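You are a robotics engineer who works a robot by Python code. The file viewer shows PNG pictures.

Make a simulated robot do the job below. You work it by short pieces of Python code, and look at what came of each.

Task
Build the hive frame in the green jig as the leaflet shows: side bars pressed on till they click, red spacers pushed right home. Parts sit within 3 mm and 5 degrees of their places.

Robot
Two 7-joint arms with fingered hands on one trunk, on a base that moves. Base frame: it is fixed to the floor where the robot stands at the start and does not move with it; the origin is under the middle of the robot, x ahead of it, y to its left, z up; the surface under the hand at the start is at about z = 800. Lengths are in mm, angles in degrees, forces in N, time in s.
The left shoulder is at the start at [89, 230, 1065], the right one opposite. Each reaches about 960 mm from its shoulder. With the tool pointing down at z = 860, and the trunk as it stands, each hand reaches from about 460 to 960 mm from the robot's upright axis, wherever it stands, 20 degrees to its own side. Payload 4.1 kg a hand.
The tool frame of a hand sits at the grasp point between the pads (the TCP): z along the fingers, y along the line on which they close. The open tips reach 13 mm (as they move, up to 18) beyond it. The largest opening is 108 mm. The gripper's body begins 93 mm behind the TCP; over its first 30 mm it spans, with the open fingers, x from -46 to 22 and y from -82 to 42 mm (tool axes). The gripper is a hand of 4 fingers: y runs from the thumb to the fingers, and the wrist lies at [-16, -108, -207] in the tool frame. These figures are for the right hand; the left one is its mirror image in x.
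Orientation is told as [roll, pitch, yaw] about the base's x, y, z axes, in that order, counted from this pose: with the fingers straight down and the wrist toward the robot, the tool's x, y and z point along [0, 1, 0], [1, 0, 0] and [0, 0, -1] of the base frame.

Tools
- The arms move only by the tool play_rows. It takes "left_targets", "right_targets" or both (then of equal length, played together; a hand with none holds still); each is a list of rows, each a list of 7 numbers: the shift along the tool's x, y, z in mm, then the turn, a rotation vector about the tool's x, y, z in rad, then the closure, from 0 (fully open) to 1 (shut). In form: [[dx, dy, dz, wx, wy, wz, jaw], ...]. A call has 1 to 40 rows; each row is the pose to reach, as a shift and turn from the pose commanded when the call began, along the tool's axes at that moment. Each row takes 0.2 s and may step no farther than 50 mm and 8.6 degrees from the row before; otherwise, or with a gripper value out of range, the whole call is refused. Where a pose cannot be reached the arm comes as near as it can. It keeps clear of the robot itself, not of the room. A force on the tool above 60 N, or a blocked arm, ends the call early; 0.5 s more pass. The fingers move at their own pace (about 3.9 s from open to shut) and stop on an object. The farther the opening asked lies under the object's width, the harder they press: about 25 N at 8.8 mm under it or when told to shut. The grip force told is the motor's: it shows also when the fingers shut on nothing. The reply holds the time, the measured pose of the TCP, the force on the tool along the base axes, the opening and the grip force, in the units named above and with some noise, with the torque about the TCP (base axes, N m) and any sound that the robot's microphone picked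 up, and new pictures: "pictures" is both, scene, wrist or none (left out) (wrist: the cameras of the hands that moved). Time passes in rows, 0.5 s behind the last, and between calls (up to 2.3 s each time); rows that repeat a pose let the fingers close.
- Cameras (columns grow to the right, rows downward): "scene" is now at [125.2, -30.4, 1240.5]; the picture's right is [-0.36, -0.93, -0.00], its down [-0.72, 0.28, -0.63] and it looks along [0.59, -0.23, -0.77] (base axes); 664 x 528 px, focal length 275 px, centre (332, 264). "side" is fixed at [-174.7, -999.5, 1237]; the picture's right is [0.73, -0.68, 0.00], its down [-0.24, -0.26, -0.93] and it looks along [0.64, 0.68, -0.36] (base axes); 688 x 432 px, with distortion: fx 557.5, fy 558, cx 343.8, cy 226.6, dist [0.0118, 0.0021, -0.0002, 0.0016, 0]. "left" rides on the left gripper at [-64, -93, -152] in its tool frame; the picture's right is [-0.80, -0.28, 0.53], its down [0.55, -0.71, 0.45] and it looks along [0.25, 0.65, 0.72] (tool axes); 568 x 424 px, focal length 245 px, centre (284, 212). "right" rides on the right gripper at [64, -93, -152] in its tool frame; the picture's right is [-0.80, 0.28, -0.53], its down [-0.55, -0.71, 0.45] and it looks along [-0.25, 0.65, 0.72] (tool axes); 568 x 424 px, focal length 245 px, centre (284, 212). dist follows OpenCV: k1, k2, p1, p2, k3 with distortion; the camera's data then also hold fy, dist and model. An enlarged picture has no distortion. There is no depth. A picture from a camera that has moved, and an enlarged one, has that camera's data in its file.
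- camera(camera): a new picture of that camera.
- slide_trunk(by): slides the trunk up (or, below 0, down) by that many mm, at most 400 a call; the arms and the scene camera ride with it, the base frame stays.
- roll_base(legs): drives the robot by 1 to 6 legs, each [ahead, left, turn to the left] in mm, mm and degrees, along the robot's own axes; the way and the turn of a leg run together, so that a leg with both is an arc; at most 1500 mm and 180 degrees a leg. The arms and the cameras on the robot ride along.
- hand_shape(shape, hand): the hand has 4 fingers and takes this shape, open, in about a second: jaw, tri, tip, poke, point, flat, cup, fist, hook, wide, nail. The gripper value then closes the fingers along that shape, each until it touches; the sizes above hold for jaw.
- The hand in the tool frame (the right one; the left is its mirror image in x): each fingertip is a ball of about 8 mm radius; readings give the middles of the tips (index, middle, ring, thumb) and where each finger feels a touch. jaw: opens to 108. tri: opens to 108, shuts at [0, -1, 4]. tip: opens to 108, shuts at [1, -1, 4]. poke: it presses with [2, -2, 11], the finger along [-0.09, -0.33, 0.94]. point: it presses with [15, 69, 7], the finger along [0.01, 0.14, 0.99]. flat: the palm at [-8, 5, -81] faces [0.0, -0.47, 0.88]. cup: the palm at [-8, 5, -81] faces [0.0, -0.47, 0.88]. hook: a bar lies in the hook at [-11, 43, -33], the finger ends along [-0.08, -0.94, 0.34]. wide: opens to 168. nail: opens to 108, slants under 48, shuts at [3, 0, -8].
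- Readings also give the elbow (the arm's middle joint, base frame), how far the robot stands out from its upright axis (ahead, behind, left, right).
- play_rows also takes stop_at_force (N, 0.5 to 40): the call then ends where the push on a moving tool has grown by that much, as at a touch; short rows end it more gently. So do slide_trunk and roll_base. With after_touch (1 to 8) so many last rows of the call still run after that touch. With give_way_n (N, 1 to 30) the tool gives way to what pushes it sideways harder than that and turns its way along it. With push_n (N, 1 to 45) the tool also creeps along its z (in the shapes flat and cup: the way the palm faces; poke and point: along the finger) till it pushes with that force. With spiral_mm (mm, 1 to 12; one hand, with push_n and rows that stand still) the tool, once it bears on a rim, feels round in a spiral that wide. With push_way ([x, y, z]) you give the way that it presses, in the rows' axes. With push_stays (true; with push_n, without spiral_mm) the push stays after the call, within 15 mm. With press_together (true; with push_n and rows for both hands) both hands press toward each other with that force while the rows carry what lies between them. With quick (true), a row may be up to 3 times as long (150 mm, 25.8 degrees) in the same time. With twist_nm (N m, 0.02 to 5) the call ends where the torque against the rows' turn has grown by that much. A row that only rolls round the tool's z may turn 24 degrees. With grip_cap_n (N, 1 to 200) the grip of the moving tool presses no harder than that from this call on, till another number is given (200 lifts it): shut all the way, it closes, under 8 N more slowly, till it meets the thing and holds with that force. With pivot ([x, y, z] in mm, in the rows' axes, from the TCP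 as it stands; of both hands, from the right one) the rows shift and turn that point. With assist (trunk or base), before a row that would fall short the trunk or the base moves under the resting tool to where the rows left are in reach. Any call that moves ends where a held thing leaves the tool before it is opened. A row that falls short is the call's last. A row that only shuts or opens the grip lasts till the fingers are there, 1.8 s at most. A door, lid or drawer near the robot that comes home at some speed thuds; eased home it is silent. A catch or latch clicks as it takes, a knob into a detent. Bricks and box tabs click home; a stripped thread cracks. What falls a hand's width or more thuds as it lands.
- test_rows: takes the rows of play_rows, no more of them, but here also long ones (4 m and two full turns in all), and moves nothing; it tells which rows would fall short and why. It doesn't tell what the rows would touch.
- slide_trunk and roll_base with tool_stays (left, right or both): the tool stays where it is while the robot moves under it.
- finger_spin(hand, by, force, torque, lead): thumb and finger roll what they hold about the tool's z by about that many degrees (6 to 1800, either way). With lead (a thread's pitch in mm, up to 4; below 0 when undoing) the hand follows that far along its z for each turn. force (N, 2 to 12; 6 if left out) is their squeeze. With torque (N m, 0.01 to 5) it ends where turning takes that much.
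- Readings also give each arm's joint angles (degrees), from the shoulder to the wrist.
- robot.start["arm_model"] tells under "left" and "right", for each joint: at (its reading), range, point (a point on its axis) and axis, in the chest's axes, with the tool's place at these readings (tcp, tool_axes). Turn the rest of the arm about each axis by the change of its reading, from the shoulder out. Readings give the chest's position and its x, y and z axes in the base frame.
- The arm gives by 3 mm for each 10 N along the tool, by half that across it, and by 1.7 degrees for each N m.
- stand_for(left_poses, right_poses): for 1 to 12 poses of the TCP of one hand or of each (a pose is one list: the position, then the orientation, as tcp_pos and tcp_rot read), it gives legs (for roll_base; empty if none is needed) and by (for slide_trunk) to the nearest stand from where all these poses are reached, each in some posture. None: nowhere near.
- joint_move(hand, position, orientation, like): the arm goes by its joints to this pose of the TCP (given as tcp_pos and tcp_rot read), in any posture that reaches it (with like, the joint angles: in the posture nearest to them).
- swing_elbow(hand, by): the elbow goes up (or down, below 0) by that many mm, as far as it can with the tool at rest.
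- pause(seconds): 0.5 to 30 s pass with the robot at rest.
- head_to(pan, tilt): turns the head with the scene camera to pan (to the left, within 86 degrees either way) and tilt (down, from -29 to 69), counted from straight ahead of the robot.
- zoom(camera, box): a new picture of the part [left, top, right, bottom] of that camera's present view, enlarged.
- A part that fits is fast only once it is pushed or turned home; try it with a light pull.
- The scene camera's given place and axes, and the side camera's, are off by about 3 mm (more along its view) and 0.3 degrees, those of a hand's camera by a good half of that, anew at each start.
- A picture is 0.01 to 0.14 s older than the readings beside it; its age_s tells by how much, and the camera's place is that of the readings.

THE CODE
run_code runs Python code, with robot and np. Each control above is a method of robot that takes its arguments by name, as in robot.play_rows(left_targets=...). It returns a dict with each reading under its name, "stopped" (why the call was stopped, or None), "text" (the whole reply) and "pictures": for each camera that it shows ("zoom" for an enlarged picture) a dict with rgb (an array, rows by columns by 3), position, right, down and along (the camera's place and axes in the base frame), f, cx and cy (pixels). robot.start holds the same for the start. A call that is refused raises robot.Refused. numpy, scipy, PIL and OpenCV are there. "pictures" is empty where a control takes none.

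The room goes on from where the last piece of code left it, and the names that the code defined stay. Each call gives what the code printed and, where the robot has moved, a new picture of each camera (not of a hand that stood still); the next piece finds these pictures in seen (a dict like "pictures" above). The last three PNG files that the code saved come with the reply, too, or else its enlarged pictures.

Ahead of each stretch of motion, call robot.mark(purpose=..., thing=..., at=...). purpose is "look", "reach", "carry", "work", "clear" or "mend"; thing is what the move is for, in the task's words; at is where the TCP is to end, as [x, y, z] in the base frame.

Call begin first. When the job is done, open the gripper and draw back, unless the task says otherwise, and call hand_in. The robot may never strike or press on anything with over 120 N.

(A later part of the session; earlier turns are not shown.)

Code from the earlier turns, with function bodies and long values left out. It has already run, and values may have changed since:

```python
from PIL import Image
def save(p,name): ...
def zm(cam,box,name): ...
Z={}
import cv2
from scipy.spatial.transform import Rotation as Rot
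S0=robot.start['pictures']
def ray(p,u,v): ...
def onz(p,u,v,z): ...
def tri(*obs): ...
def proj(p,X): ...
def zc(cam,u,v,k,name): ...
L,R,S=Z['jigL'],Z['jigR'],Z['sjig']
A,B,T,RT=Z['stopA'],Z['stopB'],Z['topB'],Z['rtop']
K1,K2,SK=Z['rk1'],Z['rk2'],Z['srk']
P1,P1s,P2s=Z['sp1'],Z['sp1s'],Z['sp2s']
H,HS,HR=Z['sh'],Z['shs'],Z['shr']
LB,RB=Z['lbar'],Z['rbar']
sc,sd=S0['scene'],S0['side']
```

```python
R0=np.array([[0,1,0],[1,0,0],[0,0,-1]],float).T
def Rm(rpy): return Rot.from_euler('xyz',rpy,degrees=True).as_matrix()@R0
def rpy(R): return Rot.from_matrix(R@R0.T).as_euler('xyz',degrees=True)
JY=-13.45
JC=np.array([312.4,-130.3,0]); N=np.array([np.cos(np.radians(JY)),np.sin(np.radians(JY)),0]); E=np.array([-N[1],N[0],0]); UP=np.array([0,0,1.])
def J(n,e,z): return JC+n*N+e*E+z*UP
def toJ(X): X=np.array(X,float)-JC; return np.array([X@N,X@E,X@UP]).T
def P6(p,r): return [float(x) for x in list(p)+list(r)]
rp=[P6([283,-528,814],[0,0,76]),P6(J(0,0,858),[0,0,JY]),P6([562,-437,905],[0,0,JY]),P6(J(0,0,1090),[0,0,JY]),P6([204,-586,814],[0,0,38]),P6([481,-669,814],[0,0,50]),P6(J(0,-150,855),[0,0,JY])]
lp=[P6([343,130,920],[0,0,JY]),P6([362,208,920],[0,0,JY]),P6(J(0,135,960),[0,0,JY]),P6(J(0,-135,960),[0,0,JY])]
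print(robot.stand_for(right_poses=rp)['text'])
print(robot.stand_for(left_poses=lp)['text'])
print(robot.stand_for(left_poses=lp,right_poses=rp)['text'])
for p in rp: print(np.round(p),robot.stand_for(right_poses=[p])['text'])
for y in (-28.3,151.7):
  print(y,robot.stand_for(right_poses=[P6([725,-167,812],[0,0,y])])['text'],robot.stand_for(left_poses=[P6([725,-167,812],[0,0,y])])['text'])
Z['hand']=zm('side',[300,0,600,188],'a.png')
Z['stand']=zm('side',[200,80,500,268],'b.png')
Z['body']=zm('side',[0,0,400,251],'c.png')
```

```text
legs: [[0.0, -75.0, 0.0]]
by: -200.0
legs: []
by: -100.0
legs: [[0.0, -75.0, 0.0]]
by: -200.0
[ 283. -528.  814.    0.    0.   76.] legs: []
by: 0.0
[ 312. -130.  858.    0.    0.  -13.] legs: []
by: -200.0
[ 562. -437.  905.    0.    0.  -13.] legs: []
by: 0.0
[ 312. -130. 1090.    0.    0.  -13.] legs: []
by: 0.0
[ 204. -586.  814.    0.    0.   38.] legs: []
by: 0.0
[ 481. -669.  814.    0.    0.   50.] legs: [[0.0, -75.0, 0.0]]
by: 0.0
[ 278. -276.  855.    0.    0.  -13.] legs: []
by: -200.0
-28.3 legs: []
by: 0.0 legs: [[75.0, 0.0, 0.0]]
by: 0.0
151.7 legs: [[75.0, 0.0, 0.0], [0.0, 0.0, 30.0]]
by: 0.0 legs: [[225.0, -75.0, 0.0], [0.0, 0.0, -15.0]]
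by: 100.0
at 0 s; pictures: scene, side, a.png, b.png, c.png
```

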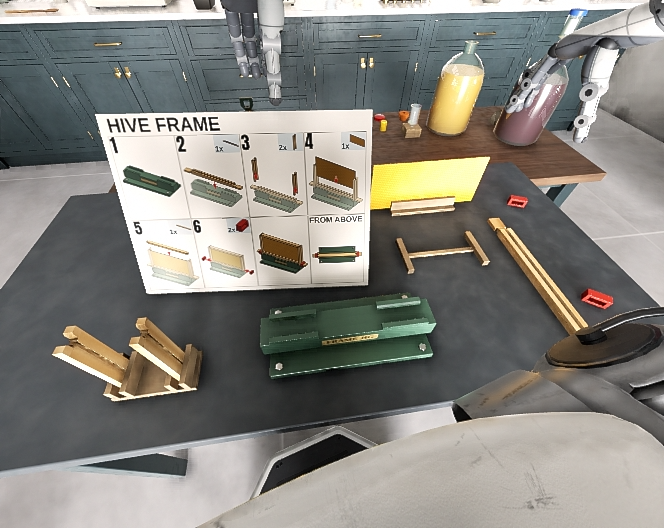

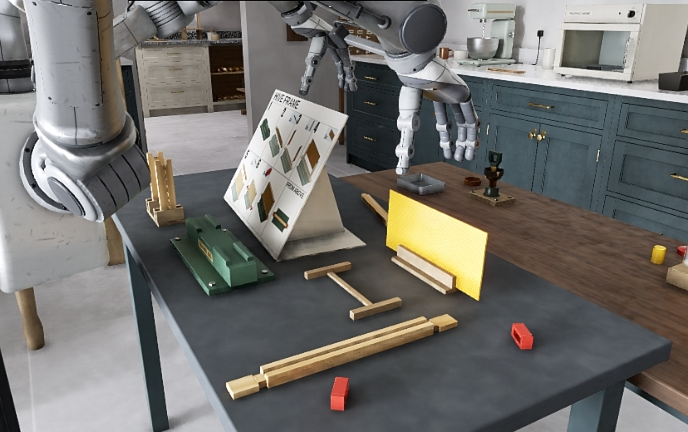

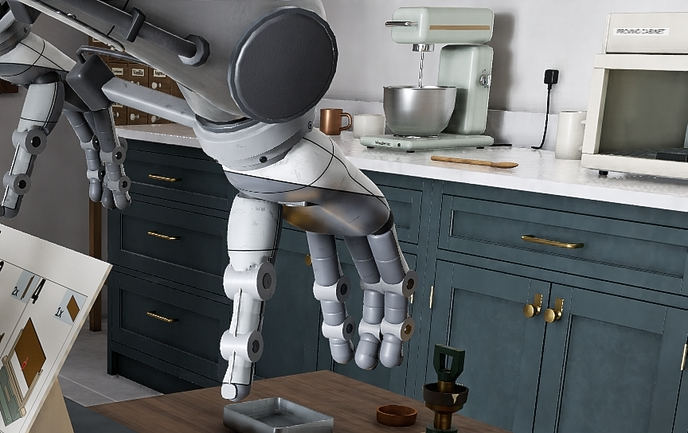

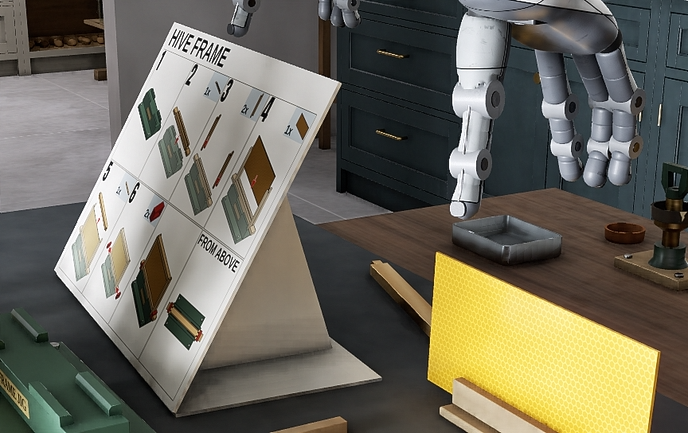

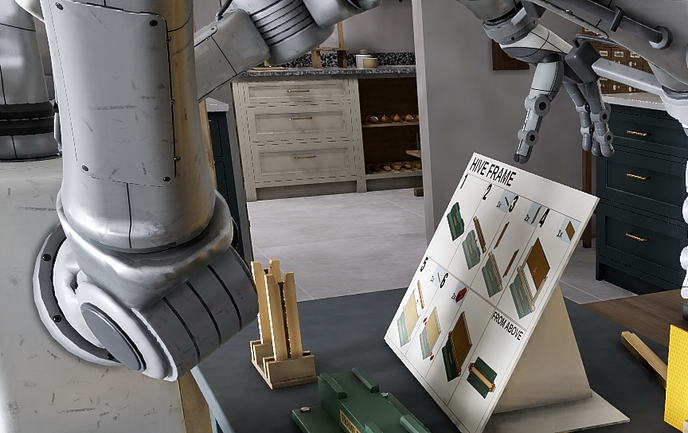

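```python
AM=robot.start['arm_model']
def rotm(a,t):
    K=np.array([[0,-a[2],a[1]],[a[2],0,-a[0]],[-a[1],a[0],0]]); return np.eye(3)+np.sin(t)*K+(1-np.cos(t))*K@K
MOD={h:dict(at=np.array(m['at']),pt=np.array(m['point']),ax=np.array(m['axis'])/np.linalg.norm(m['axis'],axis=1)[:,None],tcp=np.array(m['tcp']),T=np.array(m['tool_axes']).T,lo=np.array(m['range'])[:,0],hi=np.array(m['range'])[:,1]) for h,m in AM.items()}
def fk(h,q,C):
    m=MOD[h]; R=C[1].copy(); t=C[0].copy(); P=[];A=[]
    for i in range(7):
        P.append(R@m['pt'][i]+t); A.append(R@m['ax'][i])
        r=rotm(m['ax'][i],np.radians(q[i]-m['at'][i]))
        t=t+R@(m['pt'][i]-r@m['pt'][i]); R=R@r
    return R@m['tcp']+t,R@m['T'],np.array(P),np.array(A)
def chest(x,y,hd,z): return (np.array([x,y,z],float),rotm([0,0,1],np.radians(hd)))
def ik(h,p,R,q,C,it=60):
    m=MOD[h]; q=np.array(q,float)
    for k in range(it):
        x,Rx,P,A=fk(h,q,C)
        e=np.r_[p-x,200*Rot.from_matrix(R@Rx.T).as_rotvec()]
        if np.linalg.norm(e)<0.3: break
        Jm=np.r_[np.cross(A,x-P).T,200*A.T]
        dq=Jm.T@np.linalg.solve(Jm@Jm.T+100*np.eye(6),e)
        sat=((q<=m['lo']+1e-6)&(dq<0))|((q>=m['hi']-1e-6)&(dq>0))
        if sat.any():
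            Jm[:,sat]=0; dq=Jm.T@np.linalg.solve(Jm@Jm.T+100*np.eye(6),e)
        dq=np.degrees(dq); dq*=min(1,20/(np.abs(dq).max()+1e-9))
        q=np.clip(q+dq,m['lo'],m['hi'])
    return q,np.linalg.norm(e)
def margin(h,q): m=MOD[h]; return np.minimum(q-m['lo'],m['hi']-q).min()
rng=np.random.default_rng(0)
def sols(h,p,R,C,n=60):
    m=MOD[h]; out=[]
    for i in range(n):
        q,e=ik(h,np.array(p,float),R,rng.uniform(m['lo'],m['hi']),C)
        if e<1: out.append(q)
    return sorted(out,key=lambda q:-margin(h,q))
np.set_printoptions(suppress=True,precision=1,linewidth=160)
C0=(np.array(robot.start['chest position']),np.array(robot.start['chest axes']).T)
for h in ('left','right'): print(fk(h,robot.start[h+'_joint angles'],C0)[2])
print(toJ([0,0,0]))
for dn in (335,480,560):
  b=J(-dn,0,0); C=chest(b[0],b[1],JY,1036)
  print('dist',dn)
  for nm,p,y in [('top',[283,-528,814],76),('top',[283,-528,814],-104),('jig',J(0,0,858),JY),('hi',J(0,0,1090),JY),('sheet',[562,-437,905],JY)]:
    s=sols('right',p,Rm([0,0,y]),C,40)
    print(nm,y,len(s))
    for q in s[:3]: print('   ',q.round(),round(margin('right',q)),toJ(fk('right',q,C)[2][3]).round())
```

```text
[[  70.2  166.  1036.3]
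 [  89.6  230.3 1066.3]
 [ 190.2  236.9 1121.3]
 [ 425.4  220.8 1252.5]
 [ 481.   133.3 1290.3]
 [ 494.7  -99.5 1305. ]
 [ 527.9  -99.7 1261.1]]
[[  70.2 -165.3 1036.2]
 [  79.4 -238.3 1038.2]
 [  48.1 -302.9 1127.8]
 [   1.7 -470.4 1334.2]
 [  96.5 -524.1 1318.4]
 [ 322.2 -534.6 1258.2]
 [ 355.4 -534.7 1214.3]]
[-334.1   54.1    0. ]
dist 335
top 76 19
    [  5.  96. -20. 107. -50.  67.  94.] 37 [-229. -618. 1072.]
    [  3.  72.   4. 105. -70.  91. 109.] 24 [-223. -602.  925.]
    [ 28. 106. -36. 126. 135. -57. -71.] 18 [-224. -605. 1143.]
top -104 16
    [ 108.   82. -121.  129. -102.   92.  -26.] 15 [ -66. -537. 1205.]
    [ 106.   83. -118.  130. -102.   93.  -26.] 14 [ -67. -540. 1199.]
    [  70.   86.  -74.  130. -106.  110.  -31.] 5 [ -85. -576. 1108.]
jig -13.45 3
    [ 119.   27.  -90.  139. -105.   85.  -41.] 5 [  84. -206. 1258.]
    [ 114.   27.  -85.  139. -106.   91.  -43.] 5 [ 100. -217. 1228.]
    [  93.   24.  -68.  139. -112.  114.  -53.] 1 [ 136. -239. 1095.]
hi -13.45 7
    [132.  50. -71. 123. -76.  92. -76.] 21 [  -8. -328. 1350.]
    [129.  49. -68. 123. -77.  95. -75.] 20 [   5. -325. 1340.]
    [126.  47. -63. 123. -78.  99. -75.] 16 [  21. -321. 1325.]
sheet -13.45 26
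    [  75.   69.  -58.  101. -111.   74. -130.] 41 [   5. -520. 1088.]
    [  65.   64.  -42.  101. -117.   83. -134.] 32 [  12. -516. 1037.]
    [ 102.   74. -104.  122.   61.  -56.   82.] 22 [ -15. -506. 1192.]
dist 480
top 76 24
    [ 73.  86. -93.  85. -36.  65.  84.] 50 [-235. -579. 1106.]
    [ 64.  85. -80.  84. -41.  68.  87.] 47 [-239. -583. 1084.]
    [  78.   86. -101.   86.  -33.   63.   81.] 46 [-232. -575. 1120.]
top -104 21
    [ 107.   69. -122.  102.  -96.   85.  -41.] 25 [-142. -482. 1208.]
    [ 110.   68. -126.  102.  -95.   83.  -41.] 21 [-140. -474. 1217.]
    [  87.   74.  -92.  103. -106.  101.  -44.] 14 [-154. -522. 1136.]
jig -13.45 10
    [ 135.   30. -120.  120. -104.   49.  -59.] 24 [-119. -207. 1336.]
    [ 133.   31. -118.  120. -105.   51.  -60.] 24 [-113. -216. 1330.]
    [ 127.   35. -112.  120. -106.   58.  -63.] 24 [ -93. -245. 1305.]
hi -13.45 6
    [119.  50. -72. 107. -89.  91. -96.] 24 [-104. -348. 1289.]
    [111.  46. -60. 107. -95. 101. -96.] 14 [ -74. -342. 1247.]
    [109.  45. -57. 107. -96. 104. -97.] 11 [ -67. -339. 1235.]
sheet -13.45 26
    [  99.   58. -101.   90.   75.  -50.   63.] 46 [ -84. -433. 1168.]
    [ 64.  42. -38.  86.  46. -86.  42.] 29 [ -63. -410.  966.]
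    [ 110.   55. -119.   90.   81.  -39.   66.] 28 [ -87. -403. 1218.]
dist 560
top 76 26
    [  81.   75. -103.   67.  -28.   70.   78.] 44 [-244. -537. 1103.]
    [ 75.  74. -93.  66. -34.  72.  81.] 43 [-247. -542. 1085.]
    [  83.   74. -108.   68.  -25.   69.   76.] 39 [-242. -535. 1111.]
top -104 21
    [ 110.   58. -131.   85.  -87.   78.  -50.] 16 [-180. -426. 1216.]
    [  86.   66.  -90.   86. -108.   99.  -53.] 16 [-194. -489. 1120.]
    [  84.   66.  -86.   86. -109.  101.  -54.] 14 [-195. -492. 1111.]
jig -13.45 9
    [  83.   39.  -64.  109. -124.   94.  -97.] 21 [-106. -349. 1062.]
    [  82.   38.  -63.  109. -125.   94.  -97.] 21 [-106. -349. 1057.]
    [ 93.  43. -88. 129.  54. -85. 111.] 15 [-113. -354. 1121.]
hi -13.45 12
    [ 131.   49.  -97.   95.  -81.   72. -108.] 39 [-218. -327. 1337.]
    [ 115.   48.  -73.   95.  -94.   89. -107.] 26 [-165. -342. 1266.]
    [ 143.   48. -110.  118.   97.  -60.   94.] 26 [-265. -311. 1381.]
sheet -13.45 26
    [ 87.  44. -79.  62.  73. -59.  42.] 56 [-117. -374. 1092.]
    [ 97.  45. -99.  63.  87. -49.  45.] 48 [-120. -362. 1141.]
    [ 78.  39. -55.  60.  58. -70.  36.] 45 [-111. -362. 1034.]
at 0 s; pictures: none, as the robot has not moved
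```

```python
for nm,p,u,v in [('L near out',L,148,294),('L near in',L,444,256),('L far out',L,152,160),('L far in',L,428,125),('R near out',R,501,231),('R near in',R,229,266),('R far out',R,451,109),('R far in',R,194,141),('blk',L,92,301),('blk',L,97,133),('blk',R,550,224),('blk',R,488,74)]:
    print(nm,toJ(onz(p,u,v,842)))
def RJ(yaw,tilt=0,pitch=0):
    # yaw relative to the jig; tilt about tool y, pitch about tool x
    return Rm([0,0,JY+yaw])@rotm([0,1,0],np.radians(tilt))@rotm([1,0,0],np.radians(pitch))
tasks=[('right','top',[283,-528,814],RJ(90)),('right','jig',J(0,0,858),RJ(0)),('right','hi',J(0,0,1090),RJ(0)),('right','sheet',[562,-437,905],RJ(0)),
('left','rack',[362,208,918],RJ(-90)),('left','sbR',J(0,-135,955),RJ(-90)),('left','sbL',J(0,135,955),RJ(-90))]
for dn,de,z in [(480,0,1036),(480,0,1186),(480,-60,1186),(540,-60,1186),(420,-60,1336),(480,-60,1336)]:
  b=J(-dn,de,0); C=chest(b[0],b[1],JY,z)
  o=[]
  for h,nm,p,Rr in tasks:
    s=[q for q in sols(h,p,Rr,C,40) if q[5]>0]
    o.append((nm,round(margin(h,s[0])) if s else None))
  print(dn,de,z,o)
```

```text
L near out [-24.9 124.8 842. ]
L near in [-25.   49.9 842. ]
L far out [ 12.4 124.  842. ]
L far in [ 12.8  50.2 842. ]
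R near out [ -25.  -124.8  842. ]
R near in [-25. -51. 842.]
R far out [  12.7 -124.3  842. ]
R far in [ 12.6 -50.8 842. ]
blk [-24.9 138.7 842. ]
blk [ 22.5 138.7 842. ]
blk [ -24.8 -138.4  842. ]
blk [  22.3 -138.5  842. ]
480 0 1036 [('top', 42), ('jig', 22), ('hi', 36), ('sheet', 18), ('rack', 36), ('sbR', 30), ('sbL', 34)]
480 0 1186 [('top', 57), ('jig', 20), ('hi', 26), ('sheet', 32), ('rack', 40), ('sbR', 21), ('sbL', 33)]
480 -60 1186 [('top', 61), ('jig', 24), ('hi', 31), ('sheet', 40), ('rack', 45), ('sbR', 29), ('sbL', 36)]
540 -60 1186 [('top', 54), ('jig', 37), ('hi', 41), ('sheet', 16), ('rack', 52), ('sbR', 29), ('sbL', 42)]
420 -60 1336 [('top', 63), ('jig', 26), ('hi', 25), ('sheet', 13), ('rack', 43), ('sbR', 24), ('sbL', 34)]
480 -60 1336 [('top', 62), ('jig', 28), ('hi', 32), ('sheet', 35), ('rack', 52), ('sbR', 30), ('sbL', 44)]
at 0 s; pictures: none, as the robot has not moved
```

```python
ST=dict(robot.start)
def upd(r,show=True,hands=('left','right')):
    for k,v in r.items():
        if k!='pictures': ST[k]=v
    if show:
        print('t',r.get('t'),'stopped:',r['stopped'])
        for h in hands:
            if h+'_tcp_pos' in r:
                F=np.array(r[h+'_force'])
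                print(' ',h,'J',toJ(r[h+'_tcp_pos']),'rot',r[h+'_tcp_rot'],'F(n,e,z)',np.array([F@N,F@E,F[2]]),'M',r[h+'_moment'],'w',r[h+'_grip_width'],'gf',r[h+'_grip_force'],'q',np.round(r[h+'_joint angles']))
        for k,v in r.items():
            if k not in robot.start: print('  *',k,v)
    return r
robot.mark(purpose='reach',thing='top bar',at=[283,-528,814])
r=upd(robot.slide_trunk(by=150))
r=upd(robot.roll_base(legs=[[-179,-97,-13.4]]))
r=upd(robot.head_to(pan=0,tilt=48))
print(r['text'])
```

```text
t 2.4 stopped: None
  left J [ 285.    80.2 1245.8] rot [0.1, 0.2, 0.0] F(n,e,z) [-0.1 -0.2  0. ] M [-0.01, 0.01, 0.01] w 107.7 gf 0.0 q [ 117.   28.  -71.   72.  -99.   91. -111.]
  right J [ 209.1 -352.4 1196.5] rot [0.2, 0.2, 0.1] F(n,e,z) [ 0.  -0.2  1. ] M [0.03, 0.01, 0.0] w 107.9 gf 0.1 q [ 25. 147. -49. 111. -22.  35. 149.]
t 4.6 stopped: None
  left J [ 106.6 -180.9 1244.2] rot [0.2, 0.1, -13.4] F(n,e,z) [-1.1  0.9  0. ] M [0.02, 0.01, 0.02] w 107.7 gf 0.0 q [ 117.   28.  -71.   72.  -99.   91. -111.]
  right J [ -66.6 -584.  1198.8] rot [0.2, 0.1, -13.4] F(n,e,z) [-0.3  0.2  0.7] M [-0.01, 0.03, -0.02] w 107.9 gf 0.1 q [ 25. 147. -48. 111. -22.  35. 149.]
t 5.8 stopped: None
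  left J [ 107.  -180.5 1244.2] rot [0.2, 0.1, -13.4] F(n,e,z) [-0.1 -0.   1. ] M [0.01, -0.03, 0.0] w 107.7 gf 0.1 q [ 117.   28.  -71.   72.  -99.   91. -111.]
  right J [ -66.1 -583.8 1198.8] rot [0.2, 0.1, -13.4] F(n,e,z) [0.4 0.3 0. ] M [-0.02, 0.0, 0.02] w 107.9 gf 0.1 q [ 25. 147. -49. 111. -22.  35. 149.]
t: 5.8
left_tcp_pos: [374.5, -330.7, 1244.2]
left_tcp_rot: [0.2, 0.1, -13.4]
left_force: [-0.1, 0.0, 1.0]
left_moment: [0.01, -0.03, 0.0]
left_grip_width: 107.7
left_grip_force: 0.1
left_shape: jaw
left_fingertips: [[-9.7, 60.7, 4.2], [9.8, 61.6, 4.6], [28.4, 61.8, 0.0], [7.0, -60.8, 1.8]]
left_joint angles: [116.7, 28.5, -70.6, 72.5, -99.1, 90.9, -111.1]
left_elbow: [275.3, 40.7, 1401.9]
right_tcp_pos: [112.3, -682.7, 1198.8]
right_tcp_rot: [0.2, 0.1, -13.4]
right_force: [0.5, 0.2, 0.0]
right_moment: [-0.02, 0.0, 0.02]
right_grip_width: 107.9
right_grip_force: 0.1
right_shape: jaw
right_fingertips: [[8.6, 60.7, 3.6], [-9.6, 61.2, 3.8], [-27.5, 61.8, -0.4], [-6.9, -61.2, 1.4]]
right_joint angles: [25.3, 147.1, -48.6, 110.8, -22.1, 35.0, 149.0]
right_elbow: [-296.6, -534.1, 1483.2]
trunk travel left (down, up): [-691.0, 249.0]
robot x, y, heading: [-187.8, -72.9, -13.2]
stands out: [689.0, 289.0, 307.0, 650.0]
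chest position: [-185.7, -78.4, 1183.8]
chest axes: [[0.9729, -0.2313, -0.003], [0.2313, 0.9729, 0.0021], [0.0025, -0.0028, 1.0]]
head pan, tilt: [-0.1, 48.1]
at 6 s; pictures: scene, right, left, side
```

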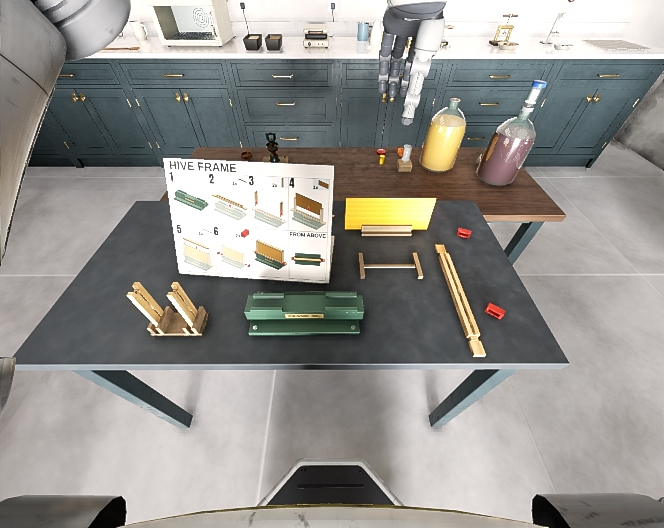

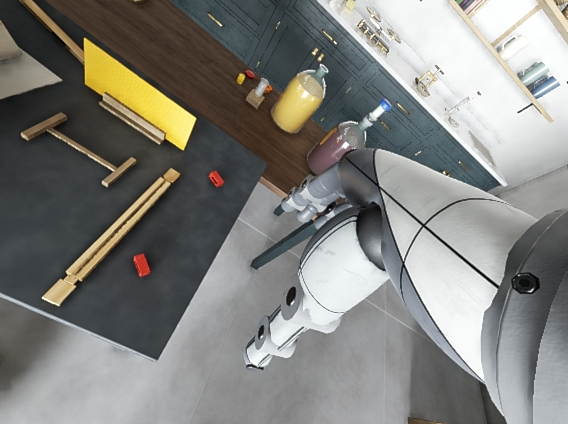

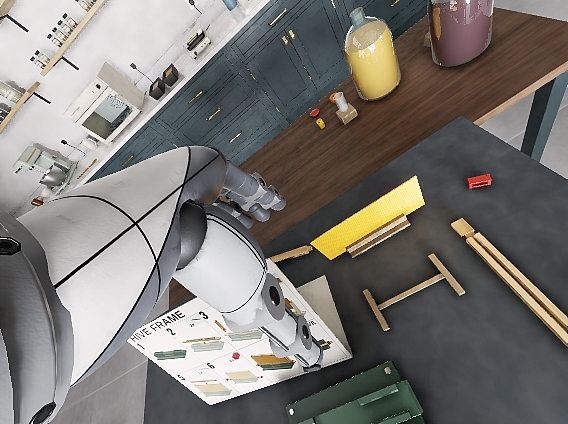

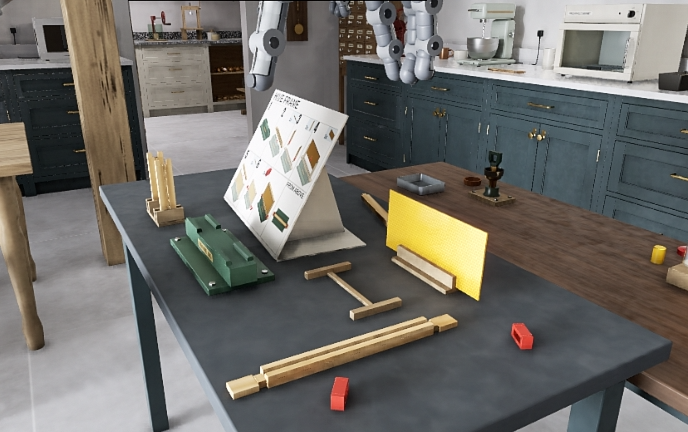

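```python
def box(c,sz,Rb=None):
    Rb=np.c_[N,E,UP] if Rb is None else Rb
    V=np.array([[i,j,k] for i in(-.5,.5) for j in(-.5,.5) for k in(-.5,.5)])*sz@Rb.T+c
    return [(V[a],V[b]) for a in range(8) for b in range(a+1,8) if bin(a^b).count('1')==1]
def draw(p,segs,name,col=(0,255,255)):
    im=p['rgb'].copy()
    for a,b in segs:
        uv=proj(p,np.array([a,b]))
        if np.abs(uv).max()<1e4: cv2.line(im,tuple((uv[0]*16).astype(int)),tuple((uv[1]*16).astype(int)),col,1,cv2.LINE_AA,4)
    Image.fromarray((0.5*im+0.5*p['rgb']).astype(np.uint8)).save(name)
def cam(c): return robot.camera(camera=c)['pictures'][c]
def za(c,X,k,name,segs=None):
    u,v=proj(cam(c),X)[0]; p=zc(c,u,v,k,name); p['cam']=c
    if segs: draw(p,segs,name)
    return p
JIG=box(J(-1.2,0,825),[47,277,34])
for sn in(-1,1):
    for se in(-1,1): JIG+=box(J(-1.2+sn*18.6,se*87.5,846),[10,74,8])
def topbar(c,Rb):
    return box(c+Rb@[0,0,9],[25,259,18],Rb)+box(c+Rb@[0,158,5],[25,34,10],Rb)+box(c+Rb@[0,-158,5],[25,34,10],Rb)
TBc=np.array([282.5,-528,797]); TBR=rotm([0,0,1],np.radians(-13.8-90))
Z['j2']=za('scene',J(0,0,830),5,'a.png')
Z['r2']=za('right',TBc,2.8,'b.png')
Z['s2']=za('scene',TBc,4.2,'c.png')
```

```text
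at 6 s; pictures: a.png, b.png, c.png
```

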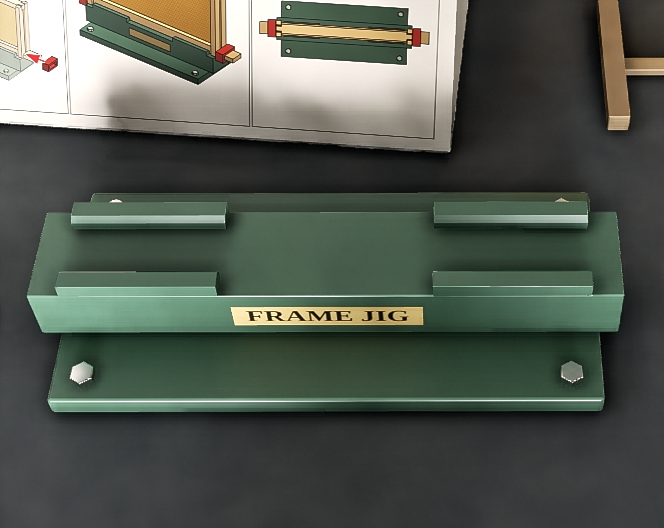

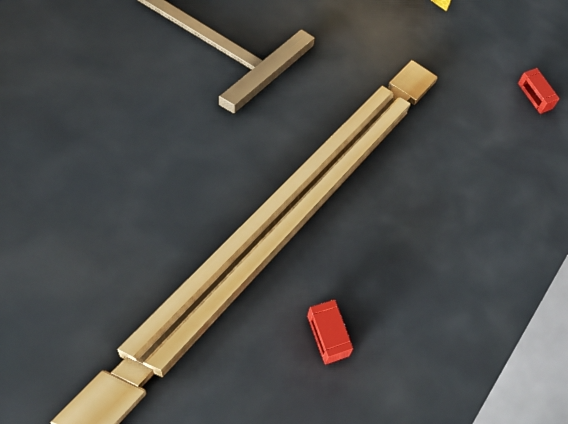

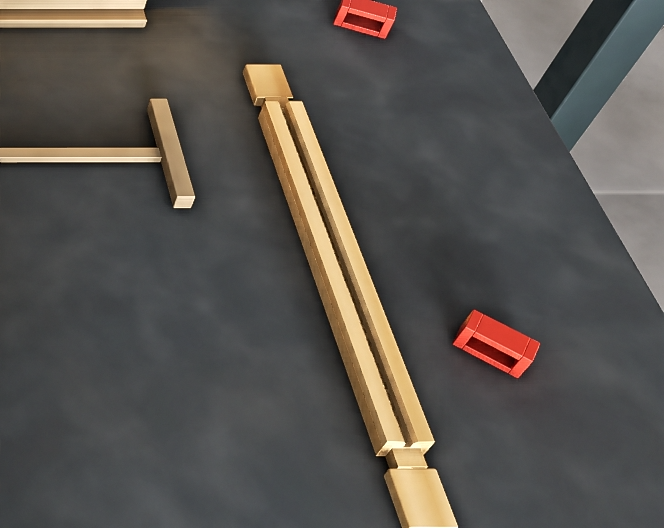

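```python
Z['l2']=zc('left',345,390,4,'a.png')
Z['l3']=zc('left',455,205,4.5,'b.png')
Z['s3']=za('scene',[350,170,880],6,'c.png')
```

```text
at 6 s; pictures: a.png, b.png, c.png
```

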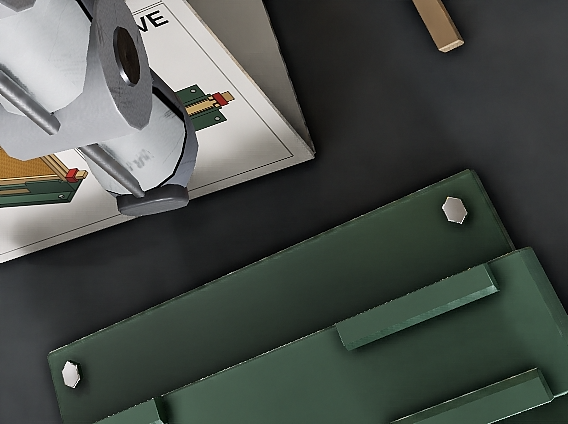

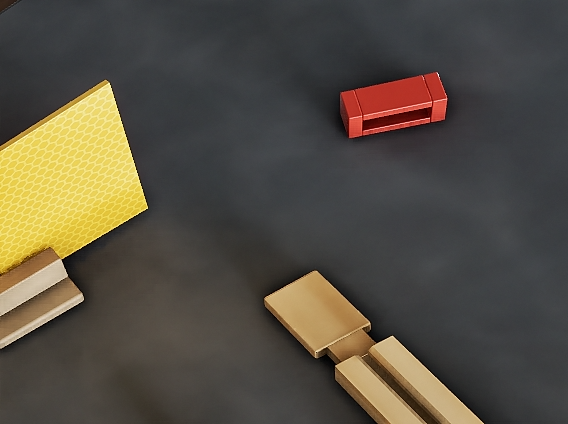

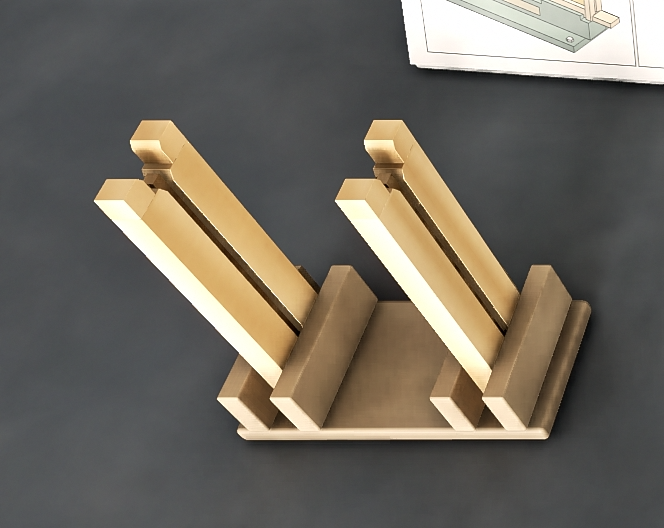

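```python
from scipy.optimize import least_squares
OBS=[]  # (name, cam, view, pic, u, v)
def ob(cam_,view,p,**pts):
    for k,(u,v) in pts.items(): OBS.append((k,cam_,view,p,u,v))
ob('scene',0,L,bNL=(207,423),bFL=(201,98),kNL=(92,301),kFL=(97,133))
ob('scene',0,R,bNR=(467,363),bFR=(360,66),kNR=(550,224),kFR=(488,74))
ob('side',0,S,bNL=(123,133),bNR=(295,355),bFR=(557,295),bFL=(351,90),kNR=(382,287),kFR=(515,260),kNL=(159,39))
ob('scene',1,Z['j2'],bNL=(81,371),bNR=(572,370),kNL=(27,295),kNR=(624,295),kFL=(47,212),kFR=(616,212))
ob('left',1,Z['l2'],bFR=(455,209),bFL=(70,374),kFR=(531,247))
ob('side',0,B,lA=(444,150),lB=(509,192),tA=(303,165),tB=(366,211))
ob('side',0,A,tC=(345,135),tD=(391,196))
ob('scene',0,T,lA=(235,208),lB=(294,203),tA=(304,271),tB=(366,265),q1=(366,66),q2=(369,87),q3=(468,105),q4=(464,83),q5=(443,141))
ob('right',0,RT,lA=(388,63),lB=(425,97),tA=(321,147),tB=(372,182))
ob('right',1,Z['r2'],lA=(413,60),lB=(438,77),tC=(118,350),tD=(162,370),p1=(335,299),p2=(311,306),p3=(329,354),p4=(354,347))
ob('scene',1,Z['s2'],lA=(247,65),lB=(280,64),tA=(266,101),tB=(302,101),tC=(387,442),tD=(435,442),p1=(474,309),p2=(464,324),p3=(533,359),p4=(540,343))
ob('left',1,Z['l3'],lA=(264,298),lB=(316,270),tA=(336,366),tB=(392,336),q1=(340,93),q2=(349,117),q3=(447,97),q4=(438,72),q5=(444,120),sTR=(109,85),sBR=(148,208))
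ob('scene',0,P1,p1=(321,194),p2=(323,232),p3=(468,284),p4=(466,247),p5=(420,317))
ob('side',0,P1s,p1=(396,126),p2=(319,121),p3=(289,235),p4=(368,240),p5=(289,313))
ob('side',0,P2s,q1=(359,140),q2=(296,142),q3=(353,225),q4=(418,222),q5=(343,295))
ob('scene',0,H,sTL=(80,154),sTR=(602,116),sBR=(517,311))
ob('side',0,HS,sTL=(180,23),sTR=(519,176),sBR=(488,410),sBL=(167,216))
ob('right',0,HR,sTL=(125,23),sTR=(463,348),sBR=(379,405),sBL=(101,147))
ob('scene',0,K2,a1=(202,177),a2=(146,184),a3=(250,21))
ob('scene',0,K1,c1=(106,252),c2=(47,261),c3=(185,88))
ob('side',0,SK,a1=(302,79),a2=(296,73),a3=(388,68),c1=(258,38),c2=(252,33),c3=(341,28))
ob('scene',1,Z['s3'],a1=(365,199),a2=(335,200),a3=(402,120),c1=(125,199),c2=(94,200),c3=(170,120))
CAMS=['scene','side','left','right']
CAL={c:np.zeros(6) for c in CAMS}; PTS={}; VW={}
def fix(p,c=None,d=None):
    c=c or p['cam']; d=CAL[c] if d is None else d
    Rc=np.c_[p['right'],p['down'],p['along']]; R2=Rc@Rot.from_rotvec(np.radians(d[3:])).as_matrix()
    q=dict(p); q['position']=p['position']+Rc@d[:3]; q['right'],q['down'],q['along']=R2.T; return q
def bundle(show=True):
    names=sorted({o[0] for o in OBS}); views=sorted({(o[1],o[2]) for o in OBS if o[1]!='side'})
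    X0=[tri(*[(o[3],o[4],o[5]) for o in OBS if o[0]==n])[0] for n in names]
    x0=np.r_[np.zeros(24+6*len(views)),np.ravel(X0)]
    sg={'scene':[2.5,2.5,4,.25,.25,.25],'side':[2.5,2.5,4,.25,.25,.25],'left':[1.3,1.3,2.2,.15,.15,.15],'right':[1.3,1.3,2.2,.15,.15,.15]}
    def f(x):
        cal={c:x[6*i:6*i+6] for i,c in enumerate(CAMS)}; vw={v:x[24+6*i:30+6*i] for i,v in enumerate(views)}
        X=dict(zip(names,x[24+6*len(views):].reshape(-1,3))); r=[]; cache={}
        for n,c,v,p,u,w in OBS:
            if id(p) not in cache: cache[id(p)]=fix(p,c,cal[c]+vw.get((c,v),0))
            r+=list((proj(cache[id(p)],X[n])[0]-[u,w])/1.2)
        for c in CAMS: r+=list(cal[c]/sg[c])
        for v in views: r+=list(vw[v]/[.5,.5,.5,.07,.07,.07])
        return np.array(r)
    s=least_squares(f,x0,loss='soft_l1',f_scale=2); x=s.x
    for i,c in enumerate(CAMS): CAL[c]=x[6*i:6*i+6]
    for i,v in enumerate(views): VW[v]=x[24+6*i:30+6*i]
    PTS.update(zip(names,x[24+6*len(views):].reshape(-1,3)))
    with np.printoptions(precision=2):
        print(CAL); print(VW)
    rr=s.fun[:2*len(OBS)].reshape(-1,2)*1.2; print('rms',rr.std(),[(o[0],o[1],o[2],e.round(1)) for o,e in zip(OBS,rr) if np.abs(e).max()>2.5])
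    if show:
        for n in names: print(n,toJ(PTS[n]),end='; ')
bundle()
```

```text
{'scene': array([ 1.22, -2.  ,  0.5 ,  0.02,  0.23, -0.12]), 'side': array([ 0.93,  0.94, -0.57,  0.03, -0.  , -0.11]), 'left': array([0.08, 0.85, 1.55, 0.  , 0.05, 0.13]), 'right': array([ 0.21, -0.3 , -1.98,  0.02,  0.01, -0.01])}
{('left', 1): array([0.01, 0.12, 0.08, 0.  , 0.01, 0.03]), ('right', 0): array([-0.08, -0.1 , -0.1 ,  0.01, -0.02, -0.  ]), ('right', 1): array([ 0.11,  0.06,  0.  , -0.  ,  0.02, -0.  ]), ('scene', 0): array([-0.06, -0.07, -0.02,  0.02,  0.01, -0.  ]), ('scene', 1): array([ 0.11, -0.  ,  0.03, -0.02,  0.01, -0.01])}
rms 1.001819561367954 [('kFR', 'left', 1, array([-9.4,  1.8])), ('tA', 'right', 0, array([ 7.4, -0.7])), ('p2', 'scene', 1, array([1.6, 2.9]))]
a1 [-46.1 251.6 941.8]; a2 [-46.3 261.5 942. ]; a3 [-13.  251.7 942.2]; bFL [ 48.1 111.5 814.2]; bFR [  48.  -118.2  814.7]; bNL [-46.8 111.2 813.7]; bNR [ -46.5 -118.6  814.4]; c1 [-46.3 331.6 941.7]; c2 [-46.7 341.5 941.7]; c3 [-12.9 331.9 941.9]; kFL [ 24.7 135.4 841.9]; kFR [  24.3 -142.8  842.7]; kNL [-22.9 135.3 842.1]; kNR [ -22.8 -142.3  843.2]; lA [ 237.4 -385.1  807.7]; lB [ 237.3 -410.   808. ]; p1 [  18.9 -462.7  818. ]; p2 [   6.3 -453.1  817.8]; p3 [ -16.6 -482.7  818.1]; p4 [  -4.5 -492.1  818.4]; p5 [ -16.9 -482.6  799.3]; q1 [ 304.3 -474.3  817.9]; q2 [ 290.4 -467.7  818.1]; q3 [ 274.  -501.5  818.4]; q4 [ 287.6 -508.2  818.6]; q5 [ 273.9 -501.3  799.6]; sBL [ 308.7 -111.6  807.5]; sBR [ 309.1 -375.4  807.4]; sTL [ 314.3 -111.1  921.2]; sTR [ 314.3 -374.8  921.5]; tA [ 191.9 -384.8  816.1]; tB [ 192.2 -410.   816. ]; tC [ -66.1 -383.6  815.7]; tD [ -66.1 -409.6  816.6];
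at 6 s; pictures: none, as the robot has not moved
```

```python
from scipy.interpolate import PchipInterpolator
from scipy.spatial.transform import Slerp
JAW={'left':0.0,'right':0.0}
def pose(h): return np.array(ST[h+'_tcp_pos'],float),Rm(ST[h+'_tcp_rot'])
def cl(w): return float(np.clip(1-w/108,0,1))
def curve(h,wps):
    p0,Rr=pose(h); P=[p0]+[np.array(w[0],float) for w in wps]; Rs=Rot.from_matrix([Rr]+[w[1] for w in wps])
    d=[max(np.linalg.norm(P[i+1]-P[i]),np.degrees((Rs[i+1]*Rs[i].inv()).magnitude())*50/8.6,1e-3) for i in range(len(wps))]
    s=np.r_[0,np.cumsum(d)]; Ltot=s[-1]; s/=Ltot
    return PchipInterpolator(s,np.array(P)),Slerp(s,Rs),Ltot
def ease(n,a=0.25):
    t=np.linspace(0,1,401); v=np.clip(np.minimum(t,1-t)/a,0,1); v=np.sin(v*np.pi/2); s=np.cumsum(v); s/=s[-1]
    return np.clip(np.interp(np.arange(1,n+1)/n,t,s),0,1)
def plan(v=45,hold=0,n=None,**spec):
    # spec: hand=(waypoints, closure or None)
    cs={h:curve(h,w[0]) for h,w in spec.items()}
    n=n or max(2,int(np.ceil(max(c[2] for c in cs.values())*1.23/v)))
    while True:
        out={}; ok=True
        for h,(pc,rc,_) in cs.items():
            p0,Rr=pose(h); s=ease(n); j=spec[h][1] if spec[h][1] is not None else JAW[h]
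            P=(pc(s)-p0)@Rr; Q=Rot.from_matrix(Rr).inv()*rc(s); W=Q.as_rotvec()
            jj=j(s) if callable(j) else np.full(n,j)
            rows=np.c_[P,W,jj]
            Qa=Rot.from_rotvec(np.r_[[[0,0,0]],W])
            if np.linalg.norm(np.diff(np.r_[[[0,0,0]],P],axis=0),axis=1).max()>49.5 or np.degrees((Qa[1:]*Qa[:-1].inv()).magnitude()).max()>8.5: ok=False
            out[h+'_targets']=rows.tolist()+[rows[-1].tolist()]*hold
        if ok: return out
        n+=1
def play(rows,show=True,**kw):
    r=robot.play_rows(**rows,**kw)
    hs=[k.split('_')[0] for k in rows]
    for h in hs: JAW[h]=rows[h+'_targets'][-1][6]
    return upd(r,show,hs)
def test(rows):
    r=robot.test_rows(**rows); print(len(list(rows.values())[0]),'rows:',r['text']); return r
rows=plan(right=([(J(50,-415,960),RJ(82)),(J(63,-397.3,865),RJ(89.8))],cl(48)),
          left=([(J(-20,150,1130),RJ(-65)),(J(-29.6,256.6,985),RJ(-90))],cl(34)))
test(rows);
```

```text
16 rows: left hand would fall short: row 9, 10, 11, 12, 13, 14, 15, 16 (row 9: joint 7 at its end (1 is at the shoulder); short by 7.0 mm and 1.0 degrees; another posture of the arm reaches the last pose; with assist the robot looks for a place from which the rows are in reach)
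left fingertips at the last pose, as now bent (base frame): [[319.0, 70.0, 981.0], [337.0, 64.0, 981.0], [354.0, 60.0, 985.0], [362.0, 185.0, 983.0]]
right fingertips at the last pose, as now bent (base frame): [[286.0, -469.0, 861.0], [305.0, -473.0, 861.0], [322.0, -477.0, 865.0], [273.0, -591.0, 863.0]]
at 6 s; pictures: scene, side
```

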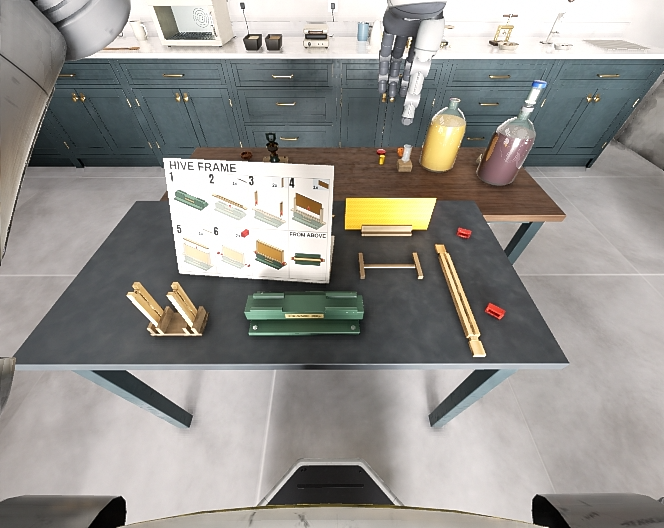

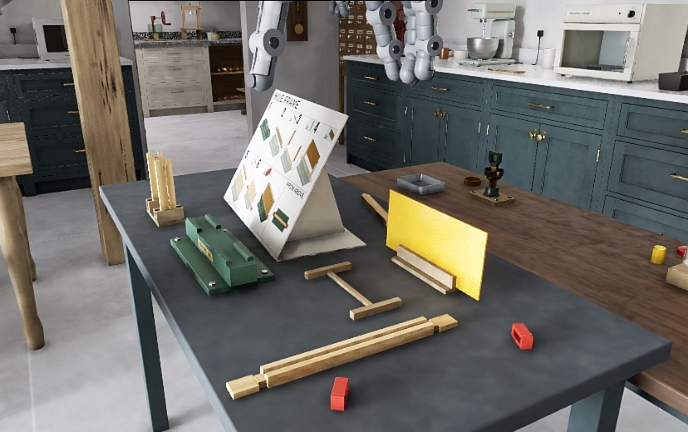

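```python
def Cnow(): return (np.array(ST['chest position']),np.array(ST['chest axes']).T)
def showsols(h,nm,p,Rr,C=None,n=50,k=2):
    C=C or Cnow(); s=sols(h,p,Rr,C,n); print(h,nm)
    for sg in(1,-1):
        for q in [q for q in s if q[5]*sg>0][:k]: print('   ',q.round(),round(margin(h,q)),'elbow',toJ(fk(h,q,C)[2][3]).round())
for t in tasks+[('left','spL',J(0,150,850),RJ(0)),('right','spR',J(0,-150,850),RJ(0)),('right','sp1',J(0,-472,812),RJ(52)),('right','sp2',J(289,-488,812),RJ(64))]: showsols(*t)
```

```text
right top
    [ 57.  72. -86.  80. -43.  53.  84.] 61 elbow [-202. -619. 1156.]
    [ 57.  72. -84.  80. -44.  54.  84.] 61 elbow [-203. -620. 1153.]
    [ 46.  71. -57. 100. 113. -59. -65.] 44 elbow [-222. -627. 1126.]
    [ 40.  68. -47. 100. 108. -65. -63.] 44 elbow [-232. -625. 1095.]
right jig
    [  95.   22.  -96.  107. -128.   78.  -66.] 36 elbow [ -25. -290. 1235.]
    [ 110.   16. -112.  106. -120.   63.  -54.] 35 elbow [ -45. -225. 1316.]
    [ 78.  25. -96. 124.  36. -94. 121.] 20 elbow [ -34. -344. 1127.]
    [  87.   25. -104.  124.   39.  -86.  129.] 20 elbow [ -25. -325. 1186.]
right hi
    [ 117.   36.  -87.  108. -100.   79.  -80.] 36 elbow [ -77. -329. 1403.]
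    [ 112.   35.  -81.  108. -103.   85.  -81.] 30 elbow [ -64. -336. 1376.]
    [  95.   32.  -70.  130.   66. -104.  114.] 11 elbow [ -32. -350. 1268.]
    [ 167.   10. -146.  129.   69.  -10.  148.] 1 elbow [-313. -122. 1552.]
right sheet
    [  90.   43. -103.   59.  -94.   40. -136.] 36 elbow [ -48. -427. 1240.]
    [  94.   41. -112.   59.  -87.   35. -135.] 35 elbow [ -46. -416. 1258.]
    [ 66.  40. -64.  80.  45. -65.  58.] 50 elbow [ -72. -456. 1101.]
    [ 61.  36. -54.  79.  40. -70.  52.] 45 elbow [ -77. -443. 1069.]
left rack
    [ 44.  92. -65.  96. -45.  62.  86.] 48 elbow [-319.  545. 1219.]
    [ 46.  93. -69.  97. -44.  62.  85.] 47 elbow [-318.  545. 1224.]
    [ 28.  90. -33. 114. 123. -66. -67.] 30 elbow [-335.  550. 1195.]
    [ 39.  93. -47. 114. 127. -62. -70.] 30 elbow [-327.  547. 1225.]
left sbR
    [ 103.   40. -110.  100.  -48.   24.  140.] 32 elbow [ -51.  264. 1310.]
    [ 106.   39. -116.  102.  -37.   19.  131.] 31 elbow [ -54.  254. 1330.]
    [ 122.   32. -121.  118.  132.   -5.  -22.] 26 elbow [ -84.  180. 1416.]
    [ 122.   32. -121.  118.  129.   -4.  -19.] 26 elbow [ -84.  181. 1415.]
left sbL
    [ 47.  66. -44. 105. -73.  69. 129.] 39 elbow [-205.  487. 1113.]
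    [ 53.  70. -54. 105. -68.  63. 127.] 39 elbow [-203.  492. 1147.]
    [ 107.   74. -115.  125.  132.  -30.  -51.] 19 elbow [-184.  445. 1353.]
    [ 104.   75. -112.  126.  129.  -32.  -49.] 18 elbow [-187.  452. 1343.]
left spL
    [  28.   54.  -30.  129. -145.   88. -125.] 15 elbow [-250.  464.  998.]
    [  49.   66.  -58.  129. -141.   77. -105.] 15 elbow [-199.  483. 1112.]
    [ 16.  39. -36. 138.  13. -98.  55.] 6 elbow [-300.  395.  895.]
    [ 24.  52. -49. 139.  18. -91.  70.] 5 elbow [-269.  452.  966.]
right spR
    [  95.   42. -107.  123. -136.   70.  -63.] 21 elbow [ -49. -418. 1268.]
    [  85.   46.  -95.  124. -138.   77.  -73.] 20 elbow [ -58. -455. 1216.]
    [  34.   33.  -59.  133.   11. -105.   75.] 10 elbow [-195. -464.  920.]
    [  32.   31.  -57.  133.   10. -106.   73.] 9 elbow [-202. -458.  911.]
right sp1
    [ 17.  82. -41.  95. -66.  39. 122.] 49 elbow [-349. -675. 1128.]
    [ 33.  89. -68.  98. -50.  29. 112.] 46 elbow [-326. -674. 1179.]
    [  4.  73. -17. 117.  84. -52. -25.] 27 elbow [-381. -665. 1065.]
    [  3.  41.   9. 116.  69. -88. -33.] 27 elbow [-376. -557.  901.]
right sp2
at 6 s; pictures: none, as the robot has not moved
```

```python
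LEAF=np.array([[389.4,-211,801.5],[520.8,189,803],[666.3,142,1063],[531.7,-258.5,1063]])
def dleaf(X):
    a=LEAF[1]-LEAF[0]; b=LEAF[3]-LEAF[0]; X=np.atleast_2d(X)-LEAF[0]
    s=np.clip(X@a/(a@a),0,1); t=np.clip(X@b/(b@b),0,1)
    return np.linalg.norm(X-s[:,None]*a-t[:,None]*b,axis=1)
C=Cnow()
qL,e=ik('left',J(-29.6,256.6,1010),RJ(-90),[44,92,-65,96,-45,62,86],C); print(qL,e)
q0=np.array(ST['left_joint angles'])
for s in np.linspace(0,1,11):
    x,Rx,P,_=fk('left',q0+(qL-q0)*s,C); print(round(s,1),toJ(x),rpy(Rx),dleaf([x,x+Rx@[0,70,0],P[5]]))
def longrows(h,wps,j=0.5):
    p0,Rr=pose(h)
    return {h+'_targets':[list((np.array(p)-p0)@Rr)+list(Rot.from_matrix(Rr.T@Rw).as_rotvec())+[j] for p,Rw in wps]}
test(longrows('right',[(J(50,-415,960),RJ(82)),(J(63,-397.3,814),RJ(90)),(J(60,-390,880),RJ(88)),(J(10,-200,920),RJ(45)),(J(0,-3,900),RJ(0)),(J(0,-3,857),RJ(0)),(J(0,-3,920),RJ(0)),(J(314,-243,1000),RJ(0)),(J(314,-243,900),RJ(0)),(J(314,-243,1000),RJ(0)),(J(100,-243,1100),RJ(0)),(J(0,-3,1100),RJ(0)),(J(0,-3,950),RJ(0))]));
```

```text
[ 55.5  91.7 -62.4 106.  -48.5  64.5 105.6] 0.0016518286236476406
0.0 [ 104.1 -178.3 1246.3] [  0.   -0.1 -13.3] [252.7 222.  470.5]
0.1 [ 119.2 -148.3 1223.9] [-15.8  10.6   5. ] [216.4 167.8 430.2]
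0.2 [ 134.1 -111.7 1203. ] [-25.3  25.4  23.6] [181.5 124.6 397.2]
0.3 [ 147.   -67.2 1180.7] [-26.7  41.5  45.7] [152.1 102.2 367.5]
0.4 [ 154.1  -15.4 1154.9] [-14.7  54.6  78.5] [131.  102.3 340.1]
0.5 [ 151.7   41.1 1125.2] [ 11.8  57.4 124.7] [118.  114.7 317.3]
0.6 [ 136.8   98.5 1093.3] [ 30.6  47.6 164.1] [119.  134.2 301.2]
0.7 [ 108.4  152.3 1062.3] [  34.    32.4 -169.3] [131.9 158.1 294.1]
0.8 [  68.2  198.2 1036.1] [  28.1   17.4 -147.7] [156.8 183.3 296.9]
0.9 [  20.2  233.4 1018. ] [  16.1    5.8 -126.2] [191.8 207.1 309.2]
1.0 [ -29.6  256.6 1010. ] [  -0.     0.  -103.4] [232.5 227.6 329. ]
13 rows: right hand would fall short: row 5, 6, 7, 8, 9, 10, 11, 12, 13 (row 5: joint 5, 6, 7 at its end (1 is at the shoulder); short by 125.0 mm and 29.0 degrees; another posture of the arm reaches the last pose; with assist the robot looks for a place from which the rows are in reach)
right fingertips at the last pose, as now bent (base frame): [[372.0, -137.0, 945.0], [369.0, -156.0, 945.0], [364.0, -174.0, 949.0], [250.0, -125.0, 947.0]]
at 6 s; pictures: scene, side
```

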